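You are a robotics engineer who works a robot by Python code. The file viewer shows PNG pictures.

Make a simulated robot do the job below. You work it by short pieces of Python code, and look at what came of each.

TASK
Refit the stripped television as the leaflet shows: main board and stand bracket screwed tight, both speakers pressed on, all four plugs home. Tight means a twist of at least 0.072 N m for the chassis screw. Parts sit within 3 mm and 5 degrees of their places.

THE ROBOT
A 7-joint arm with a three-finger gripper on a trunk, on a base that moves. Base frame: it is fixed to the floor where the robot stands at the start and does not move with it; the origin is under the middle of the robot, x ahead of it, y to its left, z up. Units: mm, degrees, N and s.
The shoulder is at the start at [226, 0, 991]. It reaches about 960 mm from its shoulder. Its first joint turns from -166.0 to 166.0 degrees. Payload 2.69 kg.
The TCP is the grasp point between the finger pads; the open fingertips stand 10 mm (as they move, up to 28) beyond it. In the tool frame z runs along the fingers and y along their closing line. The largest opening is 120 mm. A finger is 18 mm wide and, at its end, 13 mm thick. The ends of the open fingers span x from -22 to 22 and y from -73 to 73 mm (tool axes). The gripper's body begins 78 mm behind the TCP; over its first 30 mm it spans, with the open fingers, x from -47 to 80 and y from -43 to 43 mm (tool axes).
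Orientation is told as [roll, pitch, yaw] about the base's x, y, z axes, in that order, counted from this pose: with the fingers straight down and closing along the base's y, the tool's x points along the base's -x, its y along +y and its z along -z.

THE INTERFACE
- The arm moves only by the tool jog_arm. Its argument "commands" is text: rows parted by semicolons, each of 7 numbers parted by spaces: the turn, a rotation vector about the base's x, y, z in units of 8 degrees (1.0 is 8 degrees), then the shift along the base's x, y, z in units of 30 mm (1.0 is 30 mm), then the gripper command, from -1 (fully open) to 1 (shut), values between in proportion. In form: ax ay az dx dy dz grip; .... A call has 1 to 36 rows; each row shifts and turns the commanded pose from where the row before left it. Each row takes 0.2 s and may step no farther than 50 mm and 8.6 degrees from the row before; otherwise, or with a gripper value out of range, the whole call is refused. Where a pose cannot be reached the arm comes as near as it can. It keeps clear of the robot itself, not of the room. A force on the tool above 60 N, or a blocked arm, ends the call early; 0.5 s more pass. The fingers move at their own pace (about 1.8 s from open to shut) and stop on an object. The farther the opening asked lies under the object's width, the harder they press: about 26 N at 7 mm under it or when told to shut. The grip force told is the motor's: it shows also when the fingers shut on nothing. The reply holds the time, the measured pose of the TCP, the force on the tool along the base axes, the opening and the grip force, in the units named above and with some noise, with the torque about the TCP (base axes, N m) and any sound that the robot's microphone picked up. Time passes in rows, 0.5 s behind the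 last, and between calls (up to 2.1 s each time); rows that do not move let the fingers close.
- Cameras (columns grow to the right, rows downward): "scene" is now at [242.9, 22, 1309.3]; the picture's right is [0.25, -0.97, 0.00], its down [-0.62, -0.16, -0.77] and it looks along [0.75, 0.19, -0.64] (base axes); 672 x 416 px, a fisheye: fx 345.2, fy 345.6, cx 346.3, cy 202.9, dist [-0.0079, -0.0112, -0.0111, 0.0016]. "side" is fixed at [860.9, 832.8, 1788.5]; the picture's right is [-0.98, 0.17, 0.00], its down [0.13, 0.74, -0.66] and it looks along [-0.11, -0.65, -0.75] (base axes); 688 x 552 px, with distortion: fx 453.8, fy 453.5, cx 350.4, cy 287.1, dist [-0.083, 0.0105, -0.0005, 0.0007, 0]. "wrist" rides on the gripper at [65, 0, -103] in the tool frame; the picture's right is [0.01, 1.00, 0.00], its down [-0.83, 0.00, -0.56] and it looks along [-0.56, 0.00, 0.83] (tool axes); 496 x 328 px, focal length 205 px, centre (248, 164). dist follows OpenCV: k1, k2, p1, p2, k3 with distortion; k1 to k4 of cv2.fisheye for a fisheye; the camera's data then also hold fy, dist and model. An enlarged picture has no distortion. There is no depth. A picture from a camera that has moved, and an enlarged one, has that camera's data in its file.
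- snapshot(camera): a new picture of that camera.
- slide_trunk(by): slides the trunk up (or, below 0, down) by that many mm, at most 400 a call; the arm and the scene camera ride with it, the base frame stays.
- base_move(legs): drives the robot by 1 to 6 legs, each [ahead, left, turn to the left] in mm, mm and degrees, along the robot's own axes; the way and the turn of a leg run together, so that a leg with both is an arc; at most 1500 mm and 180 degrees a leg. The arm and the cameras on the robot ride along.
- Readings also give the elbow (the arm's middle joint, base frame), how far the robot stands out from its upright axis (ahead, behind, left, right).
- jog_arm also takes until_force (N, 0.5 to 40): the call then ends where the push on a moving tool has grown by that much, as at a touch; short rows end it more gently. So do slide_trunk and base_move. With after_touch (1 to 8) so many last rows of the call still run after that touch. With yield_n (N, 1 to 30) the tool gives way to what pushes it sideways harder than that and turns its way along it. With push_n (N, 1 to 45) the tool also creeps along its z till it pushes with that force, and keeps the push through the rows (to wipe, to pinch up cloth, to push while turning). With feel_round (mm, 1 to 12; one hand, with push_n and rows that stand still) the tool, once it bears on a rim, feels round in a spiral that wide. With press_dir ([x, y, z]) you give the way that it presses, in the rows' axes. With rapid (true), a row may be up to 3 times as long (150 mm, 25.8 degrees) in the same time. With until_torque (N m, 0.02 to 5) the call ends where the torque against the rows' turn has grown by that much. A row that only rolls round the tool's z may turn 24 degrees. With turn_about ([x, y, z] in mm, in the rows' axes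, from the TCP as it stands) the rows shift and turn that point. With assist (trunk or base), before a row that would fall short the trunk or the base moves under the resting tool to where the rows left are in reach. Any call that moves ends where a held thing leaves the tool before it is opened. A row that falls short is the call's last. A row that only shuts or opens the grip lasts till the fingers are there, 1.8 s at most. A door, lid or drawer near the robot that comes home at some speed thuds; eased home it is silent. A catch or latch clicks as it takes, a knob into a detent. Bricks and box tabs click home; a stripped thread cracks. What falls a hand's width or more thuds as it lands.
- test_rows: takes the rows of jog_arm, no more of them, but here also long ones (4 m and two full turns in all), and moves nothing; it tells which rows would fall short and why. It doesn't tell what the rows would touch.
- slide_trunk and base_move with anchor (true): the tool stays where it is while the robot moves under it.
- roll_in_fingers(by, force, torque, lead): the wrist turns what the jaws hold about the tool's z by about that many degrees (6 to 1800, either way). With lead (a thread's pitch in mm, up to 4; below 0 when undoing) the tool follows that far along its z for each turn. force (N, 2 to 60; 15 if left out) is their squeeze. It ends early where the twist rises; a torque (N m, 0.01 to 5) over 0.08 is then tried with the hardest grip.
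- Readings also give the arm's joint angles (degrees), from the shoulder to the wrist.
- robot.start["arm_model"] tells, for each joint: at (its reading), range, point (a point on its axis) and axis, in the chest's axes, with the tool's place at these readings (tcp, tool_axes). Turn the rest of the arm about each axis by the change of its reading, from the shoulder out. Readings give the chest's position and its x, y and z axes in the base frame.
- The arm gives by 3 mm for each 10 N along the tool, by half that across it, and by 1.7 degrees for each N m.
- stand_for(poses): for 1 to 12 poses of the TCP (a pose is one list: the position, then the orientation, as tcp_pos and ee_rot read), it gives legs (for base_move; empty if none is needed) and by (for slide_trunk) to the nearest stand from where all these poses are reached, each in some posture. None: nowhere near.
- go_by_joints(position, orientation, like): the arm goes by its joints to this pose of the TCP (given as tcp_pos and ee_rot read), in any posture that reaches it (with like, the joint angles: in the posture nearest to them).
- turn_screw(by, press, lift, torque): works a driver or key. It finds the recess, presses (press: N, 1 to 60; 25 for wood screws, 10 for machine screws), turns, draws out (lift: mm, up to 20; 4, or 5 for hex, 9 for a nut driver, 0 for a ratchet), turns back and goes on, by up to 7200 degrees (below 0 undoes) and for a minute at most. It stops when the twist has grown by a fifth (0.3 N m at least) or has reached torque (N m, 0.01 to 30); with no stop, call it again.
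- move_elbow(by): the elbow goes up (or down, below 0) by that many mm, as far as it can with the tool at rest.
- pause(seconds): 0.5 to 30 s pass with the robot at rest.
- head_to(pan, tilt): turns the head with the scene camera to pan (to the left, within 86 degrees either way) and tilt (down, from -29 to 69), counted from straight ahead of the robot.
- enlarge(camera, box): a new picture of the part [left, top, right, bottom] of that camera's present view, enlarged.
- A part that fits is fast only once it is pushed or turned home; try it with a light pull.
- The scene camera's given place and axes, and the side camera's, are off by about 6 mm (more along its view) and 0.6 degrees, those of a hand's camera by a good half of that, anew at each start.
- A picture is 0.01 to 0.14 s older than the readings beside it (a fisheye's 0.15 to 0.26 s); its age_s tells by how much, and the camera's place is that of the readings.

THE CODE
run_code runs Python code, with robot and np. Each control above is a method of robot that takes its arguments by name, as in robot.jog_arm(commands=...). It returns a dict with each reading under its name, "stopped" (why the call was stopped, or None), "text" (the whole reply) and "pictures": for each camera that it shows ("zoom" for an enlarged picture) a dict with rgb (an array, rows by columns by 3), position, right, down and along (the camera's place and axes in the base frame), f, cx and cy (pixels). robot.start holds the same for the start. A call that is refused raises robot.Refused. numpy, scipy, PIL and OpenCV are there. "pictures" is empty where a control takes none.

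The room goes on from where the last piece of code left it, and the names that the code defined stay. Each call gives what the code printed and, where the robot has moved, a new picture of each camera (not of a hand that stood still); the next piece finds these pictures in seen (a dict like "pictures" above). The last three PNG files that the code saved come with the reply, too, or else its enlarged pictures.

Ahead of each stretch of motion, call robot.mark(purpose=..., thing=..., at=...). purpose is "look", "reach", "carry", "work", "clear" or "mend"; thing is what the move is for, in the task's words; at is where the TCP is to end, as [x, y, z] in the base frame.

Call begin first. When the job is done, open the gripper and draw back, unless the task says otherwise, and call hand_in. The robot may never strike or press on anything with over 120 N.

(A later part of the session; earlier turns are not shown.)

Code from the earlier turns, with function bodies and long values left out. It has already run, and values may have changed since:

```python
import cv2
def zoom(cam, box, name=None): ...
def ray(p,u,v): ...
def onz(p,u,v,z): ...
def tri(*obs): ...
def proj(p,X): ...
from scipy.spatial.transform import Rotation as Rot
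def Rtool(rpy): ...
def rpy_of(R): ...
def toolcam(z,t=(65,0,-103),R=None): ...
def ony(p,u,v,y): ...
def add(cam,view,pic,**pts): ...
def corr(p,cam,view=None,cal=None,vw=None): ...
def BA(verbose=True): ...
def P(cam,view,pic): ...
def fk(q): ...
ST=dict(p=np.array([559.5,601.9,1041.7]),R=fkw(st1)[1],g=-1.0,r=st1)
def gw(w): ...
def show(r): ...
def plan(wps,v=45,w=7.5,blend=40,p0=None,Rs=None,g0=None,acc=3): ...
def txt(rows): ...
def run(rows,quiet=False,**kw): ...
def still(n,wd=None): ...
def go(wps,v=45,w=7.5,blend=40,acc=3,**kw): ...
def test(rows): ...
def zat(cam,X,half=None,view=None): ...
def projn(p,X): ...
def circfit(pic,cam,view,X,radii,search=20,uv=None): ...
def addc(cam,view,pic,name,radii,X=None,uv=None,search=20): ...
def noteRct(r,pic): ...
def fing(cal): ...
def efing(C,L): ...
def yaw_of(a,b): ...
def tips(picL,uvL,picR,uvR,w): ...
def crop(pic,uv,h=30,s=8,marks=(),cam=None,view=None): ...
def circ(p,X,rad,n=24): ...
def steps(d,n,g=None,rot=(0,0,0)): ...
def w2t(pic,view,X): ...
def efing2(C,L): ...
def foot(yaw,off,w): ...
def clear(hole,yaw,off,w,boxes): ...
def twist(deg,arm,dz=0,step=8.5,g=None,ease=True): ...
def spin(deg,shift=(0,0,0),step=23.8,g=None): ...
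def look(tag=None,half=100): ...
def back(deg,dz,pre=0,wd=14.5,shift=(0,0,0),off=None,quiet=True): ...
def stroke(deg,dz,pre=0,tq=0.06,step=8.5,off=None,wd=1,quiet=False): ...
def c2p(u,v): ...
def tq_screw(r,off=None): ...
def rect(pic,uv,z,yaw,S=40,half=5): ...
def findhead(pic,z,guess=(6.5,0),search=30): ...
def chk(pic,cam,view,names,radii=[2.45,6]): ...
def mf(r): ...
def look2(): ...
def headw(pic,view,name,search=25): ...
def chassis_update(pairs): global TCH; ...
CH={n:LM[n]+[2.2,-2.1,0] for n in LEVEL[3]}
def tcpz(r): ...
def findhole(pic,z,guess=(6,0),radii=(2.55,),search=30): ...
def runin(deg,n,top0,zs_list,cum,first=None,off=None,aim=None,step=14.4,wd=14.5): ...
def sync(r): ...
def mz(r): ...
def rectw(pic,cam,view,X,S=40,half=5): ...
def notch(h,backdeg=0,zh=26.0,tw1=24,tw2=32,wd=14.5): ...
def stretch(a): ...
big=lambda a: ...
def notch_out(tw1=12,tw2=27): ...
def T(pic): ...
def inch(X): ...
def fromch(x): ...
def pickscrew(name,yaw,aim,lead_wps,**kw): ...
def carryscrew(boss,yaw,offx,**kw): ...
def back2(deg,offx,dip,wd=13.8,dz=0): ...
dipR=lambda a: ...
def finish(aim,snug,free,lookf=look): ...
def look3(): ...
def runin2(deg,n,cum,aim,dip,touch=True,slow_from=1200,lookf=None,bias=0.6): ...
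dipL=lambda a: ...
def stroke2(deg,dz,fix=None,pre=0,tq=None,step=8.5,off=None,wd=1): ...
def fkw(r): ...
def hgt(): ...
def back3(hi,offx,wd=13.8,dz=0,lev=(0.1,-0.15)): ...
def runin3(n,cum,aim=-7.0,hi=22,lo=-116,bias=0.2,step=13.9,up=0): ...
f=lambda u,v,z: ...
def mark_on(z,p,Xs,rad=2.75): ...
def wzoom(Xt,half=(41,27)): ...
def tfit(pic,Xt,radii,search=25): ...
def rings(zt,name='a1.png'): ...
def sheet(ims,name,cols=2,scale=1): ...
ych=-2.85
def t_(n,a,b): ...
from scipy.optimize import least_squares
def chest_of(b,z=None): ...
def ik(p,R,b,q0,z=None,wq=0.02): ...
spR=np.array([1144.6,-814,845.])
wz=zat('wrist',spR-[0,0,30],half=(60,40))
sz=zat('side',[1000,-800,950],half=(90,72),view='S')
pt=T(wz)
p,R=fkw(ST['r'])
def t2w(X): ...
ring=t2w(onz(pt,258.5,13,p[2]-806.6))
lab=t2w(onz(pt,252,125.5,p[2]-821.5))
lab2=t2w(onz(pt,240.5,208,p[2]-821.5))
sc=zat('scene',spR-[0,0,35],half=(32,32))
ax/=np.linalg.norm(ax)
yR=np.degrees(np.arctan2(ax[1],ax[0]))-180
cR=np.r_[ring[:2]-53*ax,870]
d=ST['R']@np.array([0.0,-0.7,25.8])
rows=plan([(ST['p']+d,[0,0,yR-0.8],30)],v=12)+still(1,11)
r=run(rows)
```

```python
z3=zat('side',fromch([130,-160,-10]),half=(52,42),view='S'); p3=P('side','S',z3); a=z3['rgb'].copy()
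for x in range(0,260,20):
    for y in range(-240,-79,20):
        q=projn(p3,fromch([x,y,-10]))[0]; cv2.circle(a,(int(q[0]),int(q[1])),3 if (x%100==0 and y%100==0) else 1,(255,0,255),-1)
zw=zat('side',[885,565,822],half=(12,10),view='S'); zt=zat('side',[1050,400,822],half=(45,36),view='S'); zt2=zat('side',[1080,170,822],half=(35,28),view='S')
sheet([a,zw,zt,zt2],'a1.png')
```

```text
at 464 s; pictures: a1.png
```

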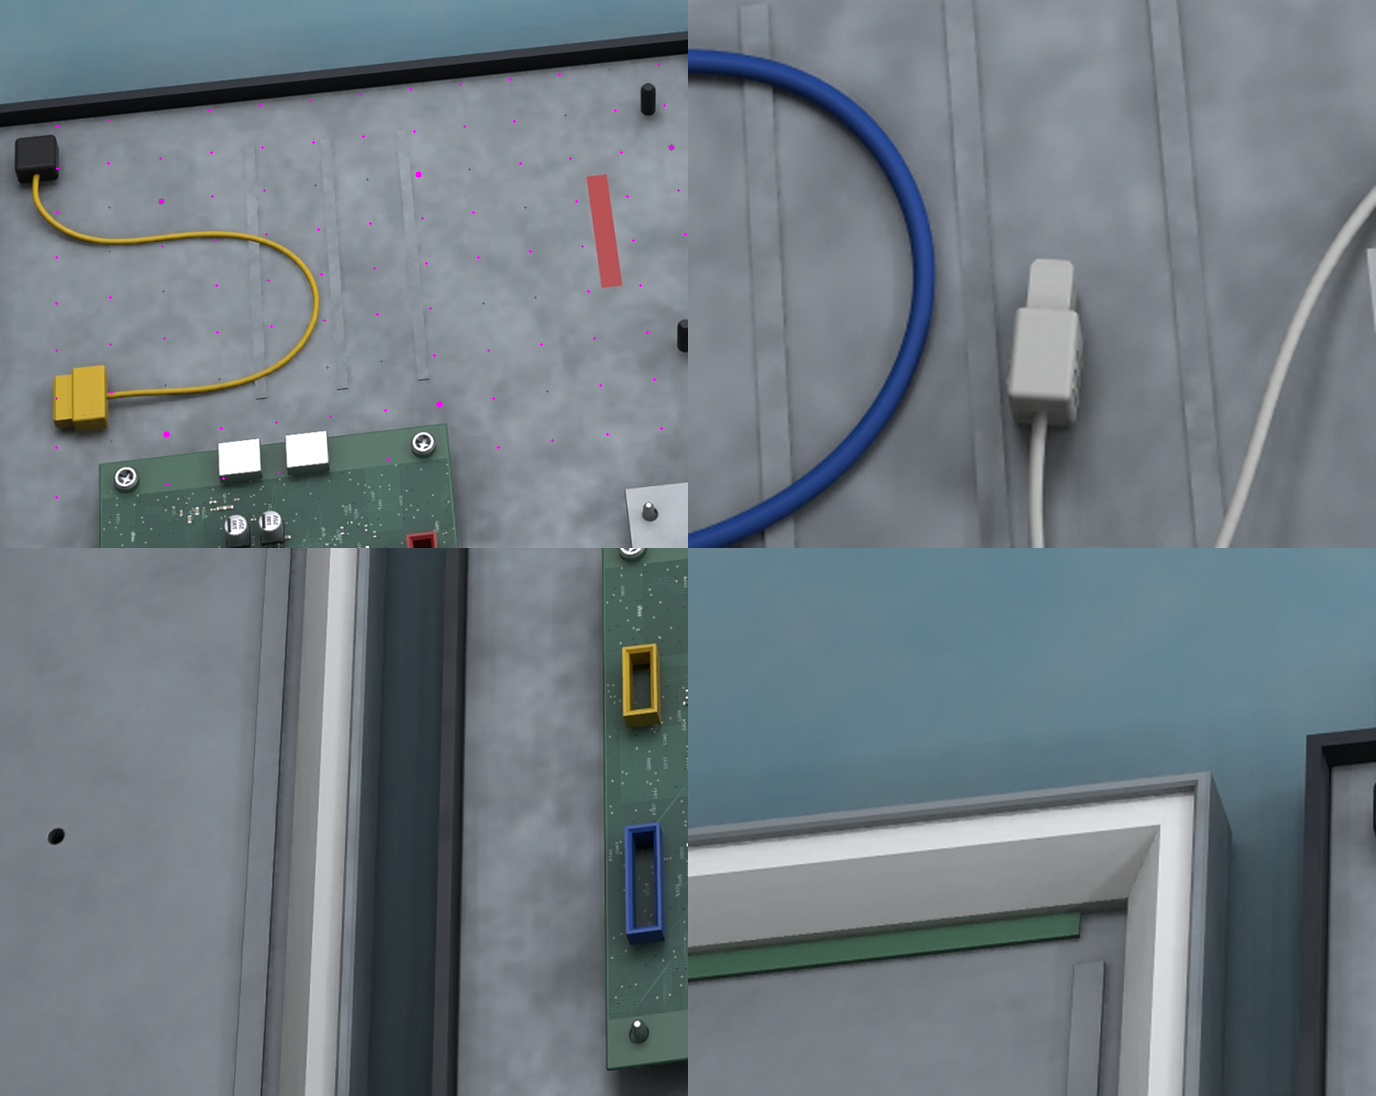

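```python
pz=P('side','S',zw); pts=[onz(pz,u-688,v,829) for u,v in((1015,308),(1078,311),(1075,400),(1008,397))]; nose=[onz(pz,u-688,v,827) for u,v in((1031,259),(1072,260))]; print(pts,nose)
pq=P('side','S',zt2); f0=onz(pq,1232-688,831-548,798.5); print('tray foot',f0,[onz(pq,1211-688,772-548,z) for z in(830,835,840)])
BC=(CH['bossFR']+CH['bossNR']+CH['pinFL']+CH['pinNL'])/4; Rc=Rot.from_euler('z',ych,degrees=True).as_matrix()
SK={k:BC*[1,1,0]+Rc@np.array([x,y,0])+[0,0,836.7] for k,(x,y) in dict(yellow=(50,-28),blue=(49.5,35),red=(-50.3,-29),white=(-50,36.5)).items()}; print(SK)
def grasp_R(n,h,th):
    """tool axes for a plug with nose direction n and 'up when lying' h; the tool leans th toward the nose, camera on the lead's side"""
    t=np.radians(th); z=n*np.sin(t)-h*np.cos(t); x=-n*np.cos(t)-h*np.sin(t); return np.c_[x,np.cross(z,x),z]
up=np.array([0,0,1.]); ex,ey=Rc[:,0],Rc[:,1]
nW=(pts[0]+pts[1]-pts[2]-pts[3]); nW/=np.linalg.norm(nW); print(np.degrees(np.arctan2(nW[1],nW[0])))
def tcp(X,R): return X-R@np.array([7,0,28.]),R
PS={'P1':(fromch([7,-165,36]),Rtool([0,0,-273])),'P1h':(fromch([150,-190,260]),Rtool([0,0,-273])),
 'Wg':tcp(np.mean(pts,0),grasp_R(nW,up,48)),'Wi':tcp(SK['white']+[0,0,10],grasp_R(-up,-ey,48)),
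 'Rg':tcp(fromch([180,-155,0]),grasp_R(ex,up,30)),'Ri':tcp(SK['red']+[0,0,9],grasp_R(-up,-ex,30)),
 'Yg':tcp(np.array([969,289,824.]),grasp_R(ex,up,30)),'Yi':tcp(SK['yellow']+[0,0,9],grasp_R(-up,ex,30)),'Yh':tcp(SK['yellow']+[0,0,35],grasp_R(-up,ex,30)),
 'Bg':tcp(np.array([980,521,824.]),grasp_R(ex,up,30)),'Bi':tcp(SK['blue']+[0,0,9],grasp_R(-up,ex,30))}
def swivel_q(p,R,b,phi,z=None):
    """joint angles with the elbow at phi about the shoulder-wrist line (0 = right, 90 = up)"""
    c,A=chest_of(b,z); S=c+A@[100,0,0]; W=p-R[:,2]*235.4; d=np.linalg.norm(W-S); u=(W-S)/d; L1,L2=361.7,361.7
    if d>720: return None
    rt=np.cross(u,up); rt/=np.linalg.norm(rt); uu=np.cross(rt,u); E=S+u*d/2+np.sqrt(L1**2-d*d/4)*(rt*np.cos(np.radians(phi))+uu*np.sin(np.radians(phi)))
    v=A.T@(E-S); best=None
    for q5 in(-80,80):
      for q6 in(90,):
        q0=[-np.degrees(np.arctan2(v[1],v[0])),90+np.degrees(np.arcsin(v[2]/L1)),-90+phi,2*np.degrees(np.arccos(d/2/L1)),q5,q6,0]
        def f(q):
            pp,RR,o=fk(q); return np.r_[c+A@pp-p,np.degrees(Rot.from_matrix(A@RR@R.T).as_rotvec())*3,(c+A@o[3]-E)*0.2]
        s=least_squares(f,q0,max_nfev=60)
        if best is None or s.cost<best.cost-0.1: best=s
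      if best.cost<5: break
    q=best.x.copy(); q[[4,6]]=(q[[4,6]]+180)%360-180
    return q,E,d
for b,names in(([200,430,0],['P1','P1h','Wg','Wi','Rg','Ri']),([360,420,0],['Yg','Yi','Yh','Bg','Bi'])):
    print(b)
    for n in names:
        for phi in(15,45,80):
            o=swivel_q(*PS[n],b,phi,z=1030)
            print(' ',n,phi,None if o is None else (o[0].round(0),o[1].round(0),round(o[2])))
```

```text
[array([887.68, 569.24, 829.  ]), array([878.95, 571.19, 829.  ]), array([880.89, 582.65, 829.  ]), array([890.1 , 580.62, 829.  ])] [array([884.66, 562.63, 827.  ]), array([878.92, 563.78, 827.  ])]
tray foot [1035.31  165.34  798.5 ] [array([1035.1 ,  167.31,  830.  ]), array([1034.23,  170.78,  835.  ]), array([1033.36,  174.26,  840.  ])]
{'yellow': array([959.64, 377.18, 836.7 ]), 'blue': array([962.28, 440.13, 836.7 ]), 'red': array([859.42, 381.17, 836.7 ]), 'white': array([862.98, 446.57, 836.7 ])}
-100.83102051528742
[200, 430, 0]
  P1 15 (array([ 95., 108., -87., 129., -74.,  81., 126.]), array([ 431.,   86., 1142.]), 376)
  P1 45 (array([  93.,  135., -102.,  129.,  -56.,   57.,  114.]), array([ 448.,  168., 1278.]), 376)
  P1 80 (array([  46.,  152.,   21.,  254.,  -13.,  -48., -105.]), array([ 515.,  319., 1363.]), 376)
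  P1h 15 (array([ 73., 121., -79.,  83., -59., 103., 109.]), array([ 550.,  150., 1223.]), 588)
  P1h 45 (array([  72.,  141., -102.,   83.,  -38.,   88.,   96.]), array([ 530.,  219., 1305.]), 588)
  P1h 80 (array([ 43., 159., 205.,  83.,  -9.,  79.,  75.]), array([ 550.,  333., 1356.]), 588)
  Wg 15 (array([   5.,   98., -103.,   80.,  -85.,  127.,   -7.]), array([ 785.,  434., 1073.]), 597)
  Wg 45 (array([  -4.,  115., -128.,   80.,  -65.,  108.,  -13.]), array([ 758.,  480., 1165.]), 597)
  Wg 80 (array([-26., 127., 193.,  80., 140., 270., 153.]), array([ 698.,  571., 1222.]), 597)
  Wi 15 (array([ 77., 103., -98., 113., -41.,  57., -69.]), array([ 542.,   96., 1106.]), 459)
  Wi 45 (array([  68.,  127., -118.,  113.,   -6.,   47.,  -98.]), array([ 566.,  164., 1232.]), 459)
  Wi 80 (array([ 31., 135.,  14., 270.,  34., -64.,  53.]), array([ 618.,  304., 1309.]), 459)
  Rg 15 (array([  86.,  105.,  -94.,  122., -101.,   56., -134.]), array([ 486.,   85., 1120.]), 410)
  Rg 45 (array([  79.,  130., -112.,  122.,  -88.,   30., -131.]), array([ 511.,  159., 1254.]), 410)
  Rg 80 (array([ 37., 142.,  17., 260.,   6., -16., -29.]), array([ 573.,  305., 1336.]), 410)
  Ri 15 (array([  85.,  101., -109.,  157., -167.,   69.,   98.]), array([ 491.,   79., 1087.]), 214)
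  Ri 45 (array([  72.,  128., -121.,  157., -174.,   64.,  130.]), array([ 549.,  159., 1236.]), 214)
  Ri 80 (array([ 25., 140.,  15., 226.,  -5.,  52., 170.]), array([ 608.,  335., 1328.]), 214)
[360, 420, 0]
  Yg 15 (array([  99.,  106.,  -90.,  144., -106.,   59., -123.]), array([ 568.,   72., 1128.]), 287)
  Yg 45 (array([  96.,  134., -100.,  144., -104.,   31., -112.]), array([ 594.,  156., 1277.]), 287)
  Yg 80 (array([ 46., 154.,  24., 238.,  17.,  -7., -41.]), array([ 663.,  318., 1368.]), 287)
  Yi 15 (array([  42.,   95., -105.,   76.,  -44.,  125., -137.]), array([ 877.,  206., 1051.]), 610)
  Yi 45 (array([  33.,  111., -131.,   76.,  -28.,  114., -154.]), array([ 889.,  255., 1137.]), 610)
  Yi 80 (array([  12.,  122., -168.,   76.,   -8.,  107., -175.]), array([ 904.,  358., 1191.]), 610)
  Yh 15 (array([  42.,   97., -104.,   77.,  -42.,  126., -135.]), array([ 874.,  204., 1064.]), 608)
  Yh 45 (array([  34.,  113., -130.,   77.,  -27.,  116., -153.]), array([ 884.,  254., 1152.]), 608)
  Yh 80 (array([  13.,  125., -168.,   77.,   -8.,  109., -175.]), array([ 896.,  358., 1206.]), 608)
  Bg 15 (array([  51.,  106.,  -90.,  144., -111.,   82.,  -80.]), array([ 832.,  174., 1128.]), 290)
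  Bg 45 (array([  48.,  134., -101.,  144., -105.,   54.,  -70.]), array([ 788.,  248., 1276.]), 290)
  Bg 80 (array([ -2., 154.,  23., 239., 104.,  22., -87.]), array([ 715.,  410., 1368.]), 290)
  Bi 15 (array([  36.,   95., -105.,   76.,  -40.,  121., -131.]), array([ 897.,  237., 1051.]), 610)
  Bi 45 (array([  27.,  111., -131.,   76.,  -23.,  111., -149.]), array([ 905.,  287., 1137.]), 610)
  Bi 80 (array([   6.,  122., -168.,   76.,   -3.,  106., -171.]), array([ 909.,  391., 1191.]), 610)
at 464 s; pictures: none, as the robot has not moved
```

```python
pr1,pr2=fromch([7,-112,6]),fromch([7,-218,6]); tgtR=(pr1+pr2)/2
robot.mark(purpose='carry',thing='red speaker',at=[float(tgtR[0]),float(tgtR[1]),861.0])
rows=plan([(ST['p']+[-12,5,70],None,None),([1030,-775,1020],[0,0,-110],None),([1035,-778,1065],[0,0,-190],None),([1045,-790,1080],[0,0,-272.85],None)],v=30,w=8,blend=60,acc=4)
print(len(rows)); test(rows[:36])
r=run(rows)
```

```text
31
31 every row is in reach
t 470.9 tcp [1045.5, -790.5, 1080.8] [0.1, -0.1, 87.3] fk [1046.07 -788.88 1080.29] [ 0.14 -0.05 87.29] cmd [1045. -790. 1080.] [ 0.    0.   87.15] 
  F [0.4, -0.3, -0.4] T [-0.03, 0.02, 0.0] w 20.9 gf 23.6 q [60.5, 122.2, -87.0, 59.5, -62.6, 108.1, 96.9] elbow [708.8, -782.2, 1185.3] stop: None
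  >> joints allow a turn about the tool's z of: [70.0, -270.0]
at 471 s; pictures: scene, wrist, side
```

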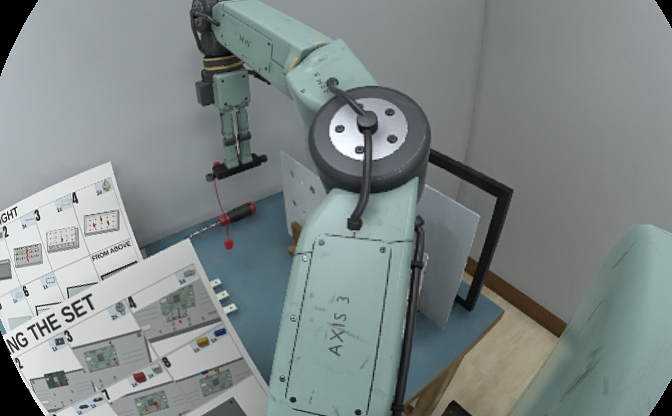

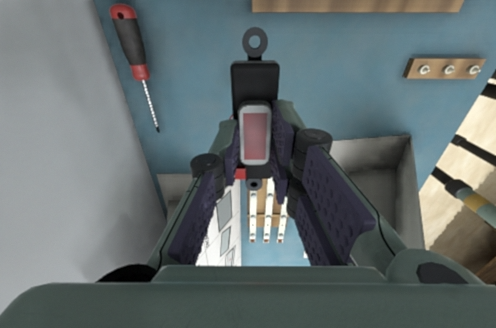

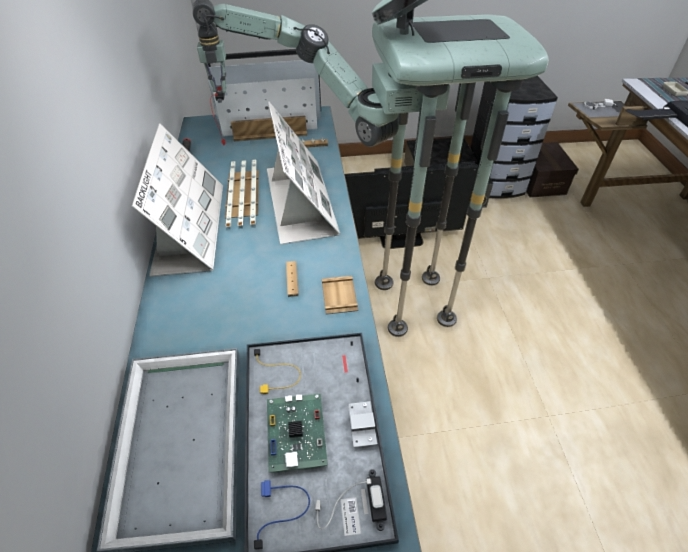

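```python
z1=zat('side',[1080,-760,950],half=(40,32),view='S'); z2=zat('scene',[1080,-760,950],half=(60,60)); sheet([z1,z2],'a1.png')
def redblob(z):
    a=z['rgb'].astype(int); m=((a[...,0]>1.7*a[...,1])&(a[...,0]>1.7*a[...,2])&(a[...,0]>60)).astype(np.uint8); m=cv2.morphologyEx(m,cv2.MORPH_OPEN,np.ones((7,7)))
    n,l,st,c=cv2.connectedComponentsWithStats(m); return [(c[i].round(1),st[i,4]) for i in range(1,n)]
print(redblob(z1),redblob(z2))
```

```text
[(array([369.5,  10.5]), np.int32(747)), (array([344.3,  55.7]), np.int32(432)), (array([ 89.8, 423.7]), np.int32(126)), (array([123.8, 427.4]), np.int32(197)), (array([374.6, 448.3]), np.int32(1186))] [(array([439. ,  84.9]), np.int32(203)), (array([321.4, 120.2]), np.int32(613)), (array([515.5, 333.6]), np.int32(854)), (array([366.1, 396.2]), np.int32(2020)), (array([390.5, 486.5]), np.int32(1884))]
at 473 s; pictures: a1.png
```

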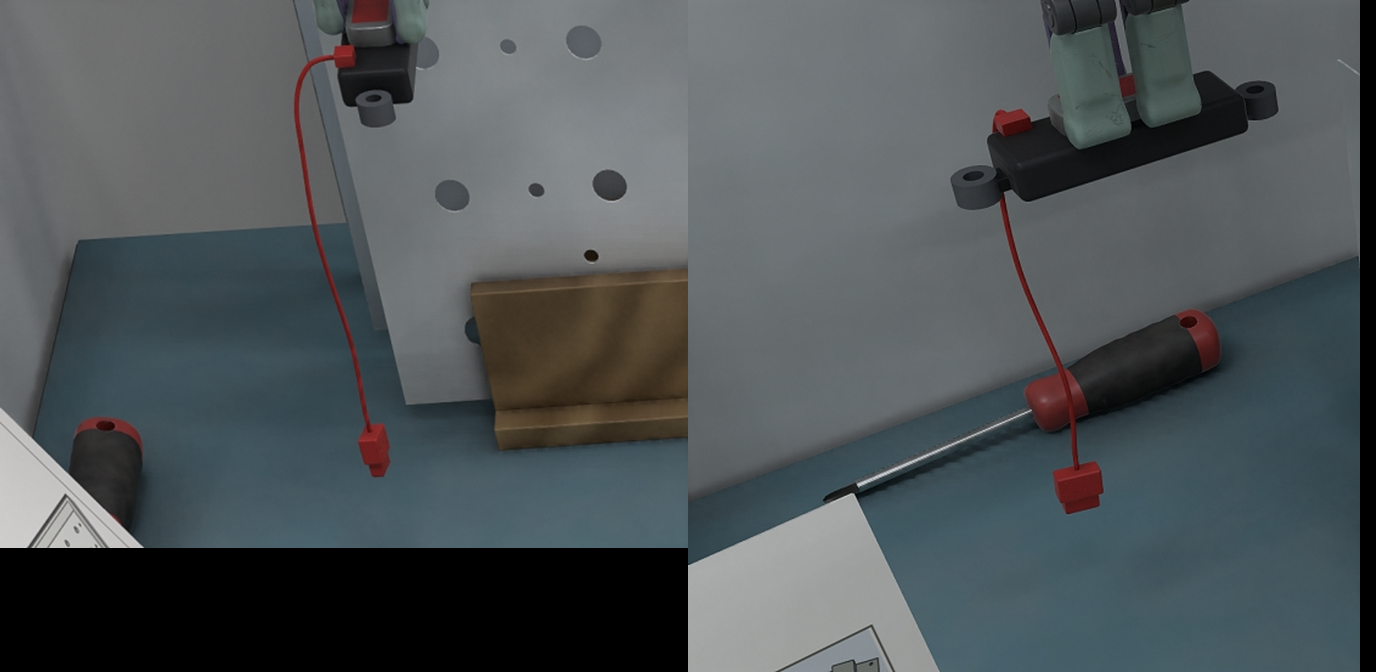

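```python
X,e=tri((P('side','S',z1),378,473),(P('scene',None,z2),1083-688,508)); print(X,e); assert X[2]>848
r=robot.base_move(legs=[[-163,1022,0]]); sync(r); show(r); print(r['stands out'],r['robot x, y, heading'],r['chest position'])
r=robot.head_to(pan=-3,tilt=40); sync(r); show(r)
z1=zat('side',[930,265,880],half=(45,36),view='S'); z2=zat('scene',[930,265,900],half=(60,60)); sheet([z1,z2],'a1.png'); print(redblob(z1),redblob(z2))
```

```text
[1088.73 -756.37  856.46] [0.05, 0.05]
t 480.8 tcp [885.0, 233.8, 1080.7] [0.1, 0.0, 87.6] fk [ 884.15  233.08 1080.76] [ 0.14 -0.01 87.68] cmd [ 884.37  233.26 1080.75] [ 0.12 -0.   87.64] 
  F [0.2, 0.6, -0.5] T [-0.03, 0.04, -0.03] w 20.9 gf 23.9 q [60.6, 122.2, -87.0, 59.5, -62.6, 108.1, 96.8] elbow [546.1, 236.5, 1190.6] stop: None
[787.0, 306.0, 306.0, 340.0] [141.0, 480.7, 0.3] [264.7, 483.5, 996.2]
t 482.3 tcp [884.4, 232.3, 1081.2] [0.1, 0.0, 87.6] fk [ 884.22  231.26 1081.95] [ 0.13 -0.05 87.68] cmd [ 884.27  231.52 1081.76] [ 0.12 -0.02 87.64] 
  F [0.4, -0.5, -0.8] T [0.01, 0.01, 0.01] w 20.9 gf 23.1 q [60.6, 122.2, -87.0, 59.5, -62.6, 108.1, 96.8] elbow [544.4, 234.4, 1189.9] stop: None
[(array([362.2, 288.5]), np.int32(1562))] [(array([419.4,  18.5]), np.int32(349)), (array([560.7,  20.2]), np.int32(243)), (array([299.5, 406.1]), np.int32(1955)), (array([ 56., 604.]), np.int32(77))]
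at 482 s; pictures: scene, wrist, side, a1.png
```

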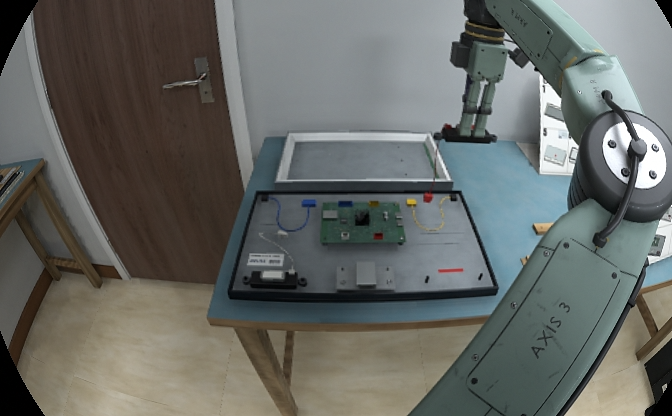

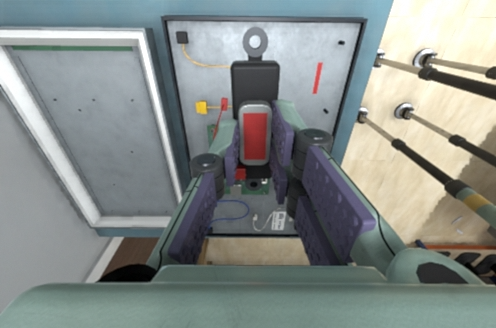

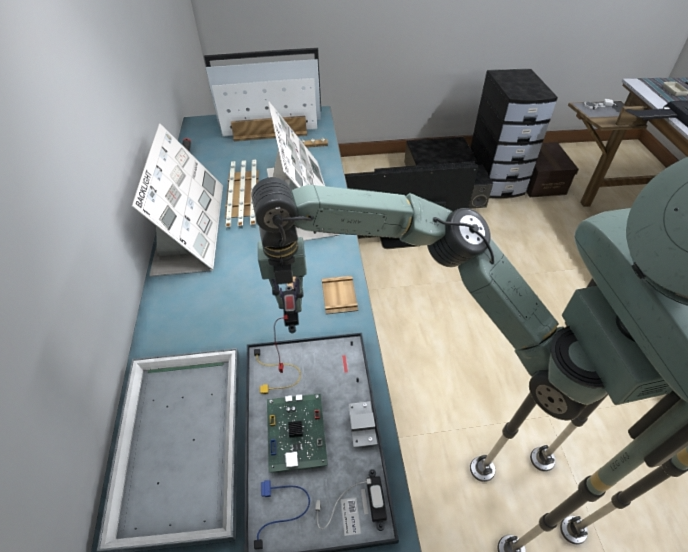

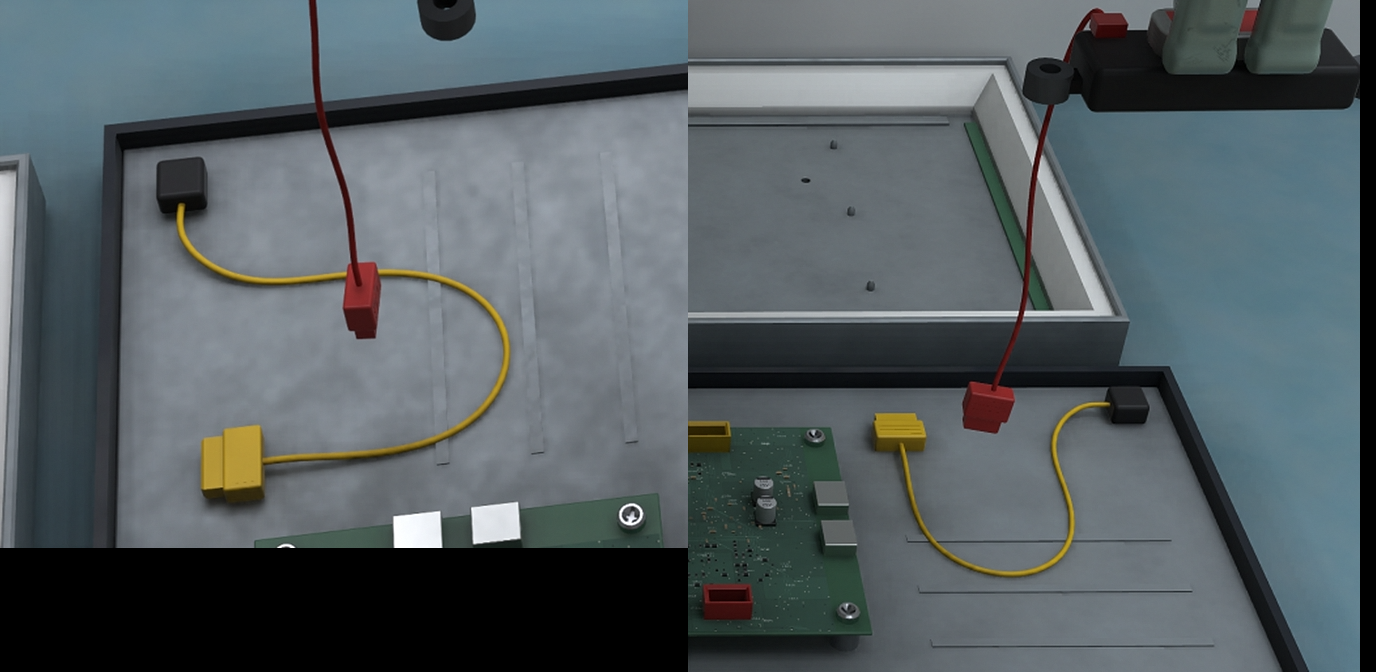

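```python
Rr_=Rtool([0,0,-270+ych]); mid=np.array([-0.85,-0.16,38.0])
pR=np.array([tgtR[0],tgtR[1],831+8+4])-Rr_@mid
N=fromch([212,-153,-10]); bo=Rr_@np.array([-33,-14,27.])     # lead's block from the TCP
v0=np.array([-29,1.,194]); v1=pR+[0,0,22]+bo-N; a0=np.arctan2(v0[2],np.hypot(*v0[:2])); a1=np.arctan2(v1[2],np.hypot(*v1[:2])); hd=v1[:2]/np.hypot(*v1[:2]); print(np.linalg.norm(v0),np.linalg.norm(v1))
arc=[]
for u in(0.25,0.5,0.75):
    a=a0+(a1-a0)*u; rad=195+(np.linalg.norm(v1)-195)*u*u; arc.append((N+np.r_[hd*np.cos(a),np.sin(a)]*rad-bo,Rr_,None))
p0=N+v0-bo
rows=plan([(p0+[4,0,9],Rr_,None),(p0,Rr_,None)],v=6,blend=6,acc=4)
r=run(rows)
z1=zat('side',N,half=(30,24),view='S'); z2=zat('scene',N,half=(25,25)); sheet([z1,z2],'a1.png')
```

```text
196.1580995013971 201.6705997170888
t 485.2 tcp [909.2, 222.3, 1034.5] [0.2, -0.1, 87.1] fk [ 910.06  221.33 1036.61] [ 0.17 -0.15 87.07] cmd [ 910.33  221.32 1035.98] [ 0.    0.   87.15] 
  F [0.4, 0.8, -0.2] T [0.02, 0.06, 0.01] w 20.9 gf 23.3 q [57.9, 118.2, -90.1, 57.7, -65.4, 104.7, 96.2] elbow [564.1, 234.1, 1164.7] stop: None
  >> joints allow a turn about the tool's z of: [70.0, -270.0]
at 485 s; pictures: scene, wrist, side, a1.png
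```

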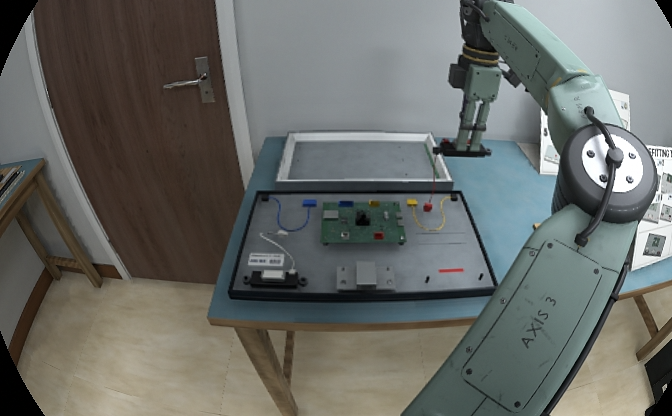

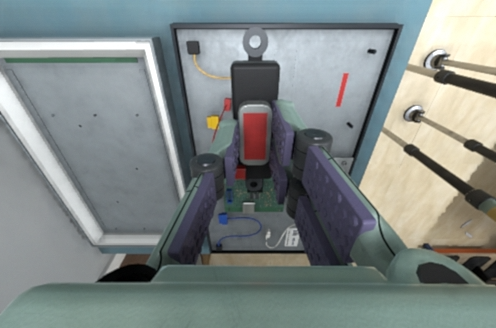

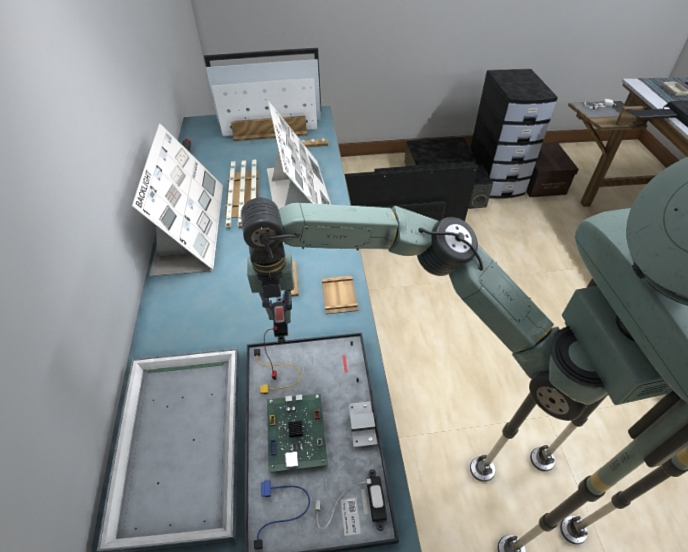

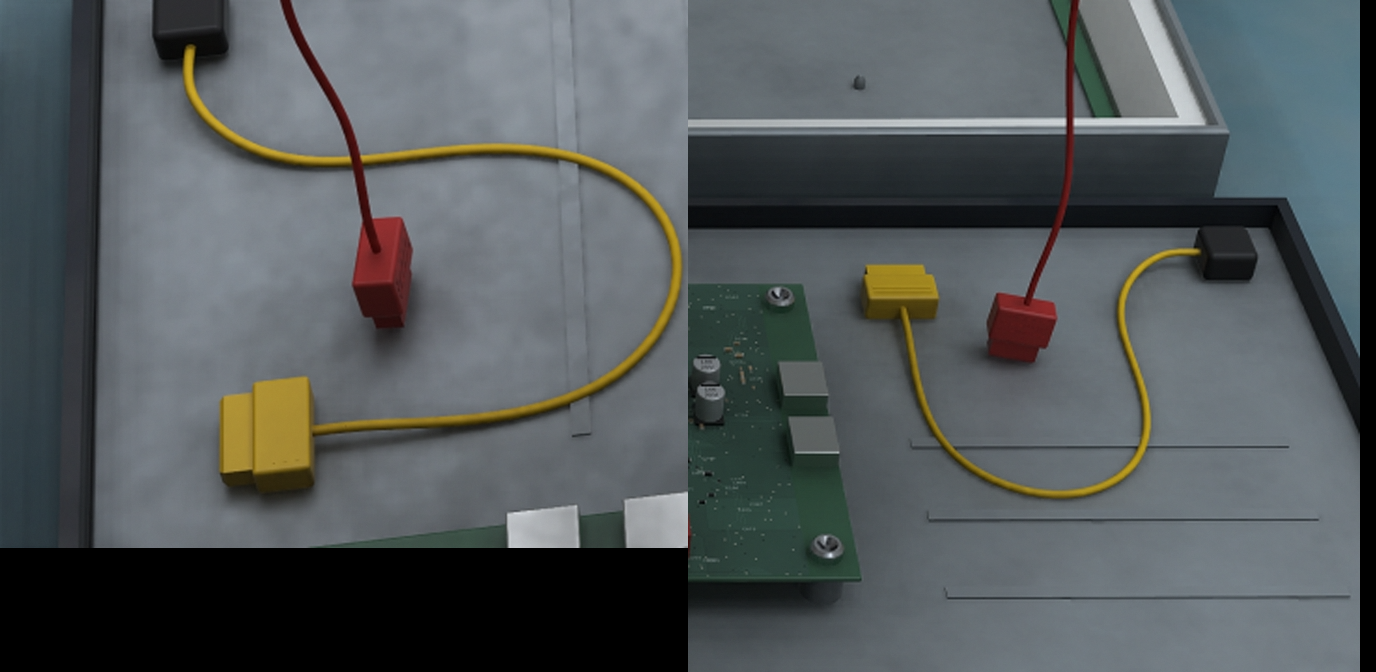

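```python
r=go(arc+[(pR+[0,0,22],Rr_,None),(pR,Rr_,None)],v=20,blend=30,acc=4)
z1=zat('side',fromch([130,-150,-10]),half=(45,36),view='S'); z2=zat('scene',fromch([100,-150,-10]),half=(45,45))
rg2=rings(38.0,'a2.png')
sheet([z1,z2],'a1.png')
```

```text
t 488.8 tcp [749.0, 250.3, 879.3] [0.1, -0.1, 87.1] fk [749.26 249.58 879.74] [ 0.14 -0.1  87.15] cmd [749.41 249.95 881.  ] [ 0.    0.   87.15] 
  F [-0.5, 0.1, -0.4] T [0.04, 0.0, 0.0] w 20.9 gf 23.1 q [89.6, 108.7, -84.6, 111.2, -70.5, 88.2, 115.3] elbow [403.1, 143.5, 1114.7] stop: None
  >> joints allow a turn about the tool's z of: [40.0, -290.0]
[52.34 -0.58 38.  ] 5.0
[-53.69   0.21  38.  ] 4.5
len 106.03485851063131 ang -0.4269298946066598 mid [-0.67 -0.19 38.  ]
at 489 s; pictures: scene, wrist, side, a2.png, a1.png
```

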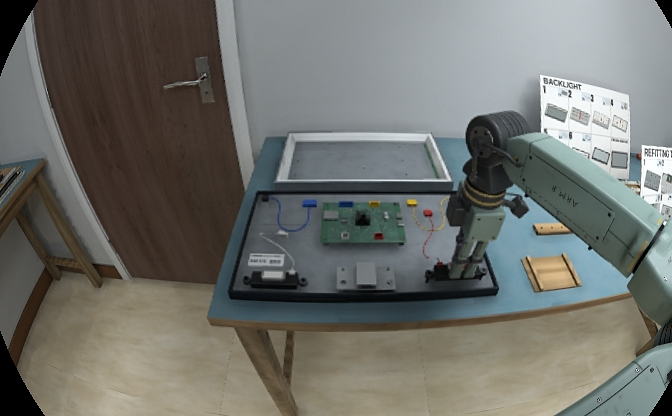

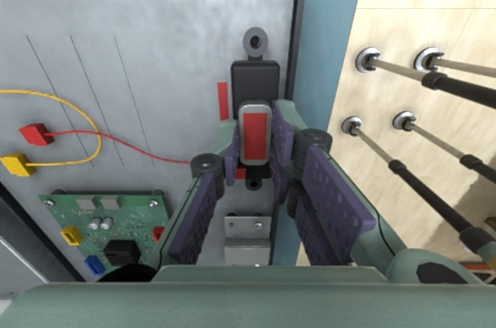

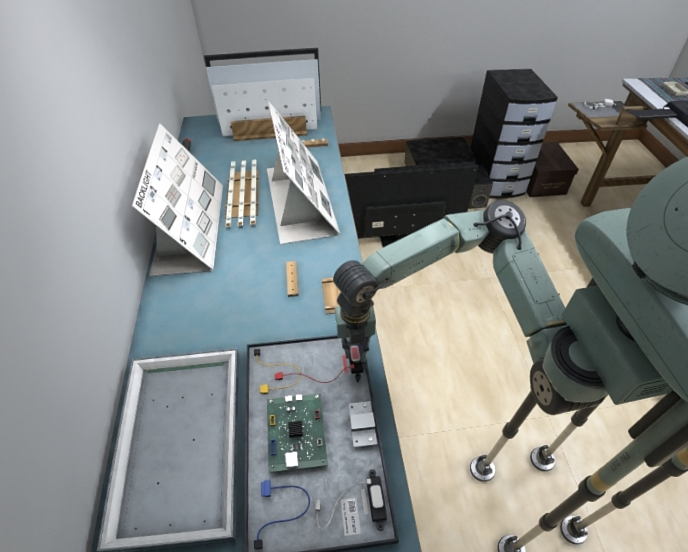

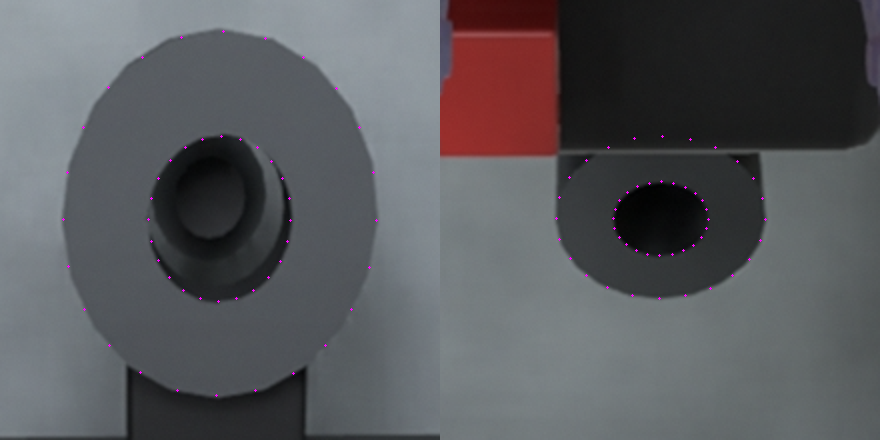

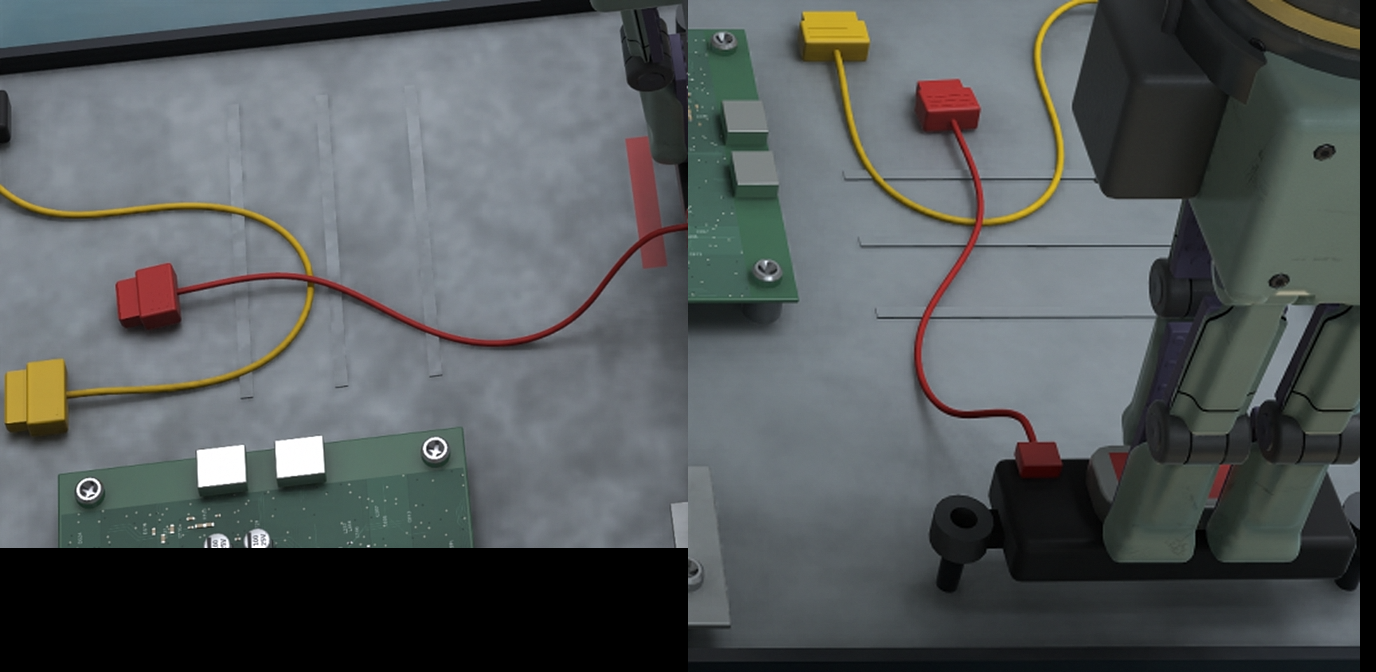

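```python
robot.mark(purpose='work',thing='red speaker',at=[float(pR[0]),float(pR[1]),861.0])
d=ST['R']@np.array([0,-0.7,0])
r=run(steps(d+[0,0,-1],1,rot=(0,0,-0.4))+steps([0,0,-24],12),until_force=8); print(mz(r)-46.0)
if 'snap' in r['text'] and mz(r)-46<816.5:
    r=run(steps([0,0,-3.5],3)+still(2)); print(mz(r))
    r=run(steps([0,0,5],4)+still(3)); print(mz(r))
rg3=rings(38.0,'a2.png')
```

```text
t 492.5 tcp [749.6, 250.9, 861.5] [0.2, -0.1, 86.5] fk [749.56 248.48 860.79] [ 0.24 -0.05 86.63] cmd [750.11 249.92 856.  ] [ 0.    0.   86.75] 
  F [-0.3, -1.2, 0.4] T [0.01, -0.04, 0.02] w 20.9 gf 23.0 q [89.4, 107.7, -86.7, 111.9, -72.2, 86.6, 116.1] elbow [403.1, 138.6, 1109.2] stop: stopped in row 13: the force on the tool changed by as much as was asked; the commanded pose now lies on the row's line, as far along as the tool got
  >> joints allow a turn about the tool's z of: [40.0, -290.0]
  >> heard: snap
  >> stopped in row 13: the force on the tool changed by as much as was asked; the commanded pose now lies on the row's line, as far along as the tool got
814.935385392165
t 493.5 tcp [749.6, 250.9, 861.5] [0.2, -0.1, 86.8] fk [749.42 248.52 860.6 ] [ 0.26  0.04 86.7 ] cmd [749.57 249.09 857.47] [ 0.22 -0.08 86.57] 
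  F [0.4, -3.4, 7.8] T [0.06, 0.11, 0.05] w 20.9 gf 22.8 q [89.3, 107.7, -86.8, 111.9, -72.3, 86.6, 116.1] elbow [406.1, 142.0, 1105.9] stop: None
  >> mean force: [-0.47, -3.43, 7.02]
  >> joints allow a turn about the tool's z of: [50.0, -290.0]
860.7814836585287
t 495.0 tcp [749.6, 250.9, 861.6] [0.3, 0.0, 86.8] fk [749.72 248.19 861.  ] [ 0.25  0.03 86.63] cmd [749.57 249.09 862.47] [ 0.22 -0.08 86.57] 
  F [0.5, -2.1, -3.6] T [0.0, 0.02, 0.05] w 20.9 gf 23.2 q [89.4, 107.8, -86.7, 111.9, -72.2, 86.6, 116.1] elbow [405.6, 140.6, 1108.5] stop: None
  >> mean force: [0.51, -2.84, -4.9]
  >> joints allow a turn about the tool's z of: [40.0, -290.0]
861.1169587732393
[52.34 -0.57 38.  ] 4.3
[-53.76   0.14  38.  ] 3.6
len 106.10400451113698 ang -0.38214505779341607 mid [-0.71 -0.22 38.  ]
at 495 s; pictures: scene, wrist, side, a2.png
```

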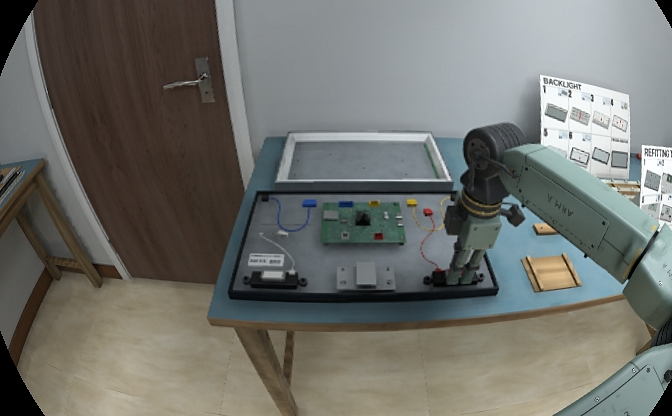

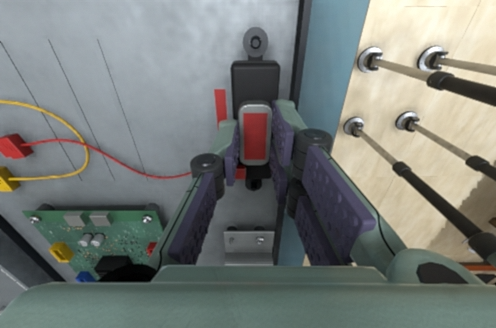

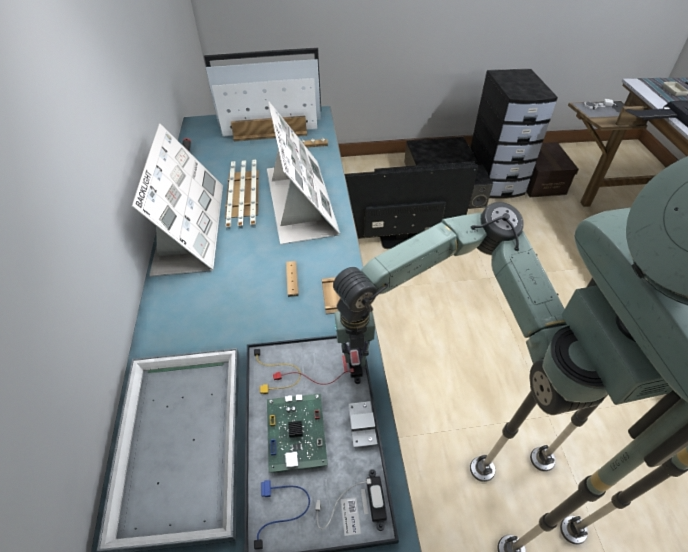

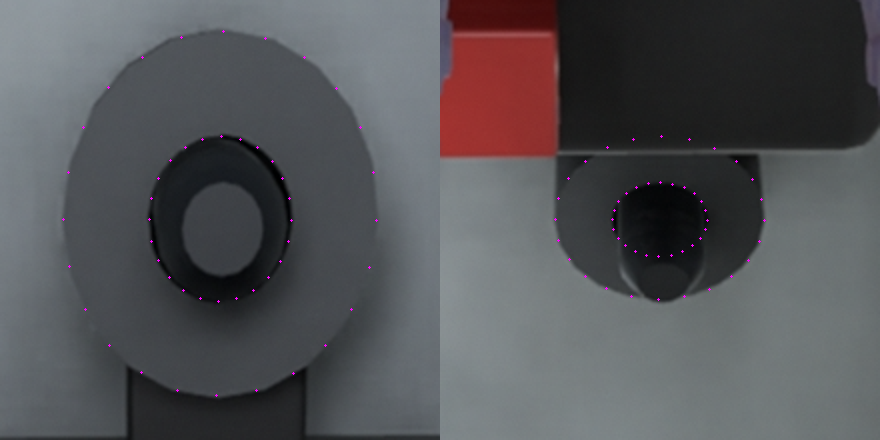

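```python
zw=zat('side',[885,590,822],half=(22,18),view='S'); sw=zat('scene',[880,590,825],half=(18,18))
zs=zat('side',(SK['white']+SK['red'])/2,half=(22,18),view='S'); ss=zat('scene',(SK['white']+SK['red'])/2,half=(24,24))
sheet([zw,sw,zs,ss],'a1.png')
```

```text
at 495 s; pictures: a1.png
```

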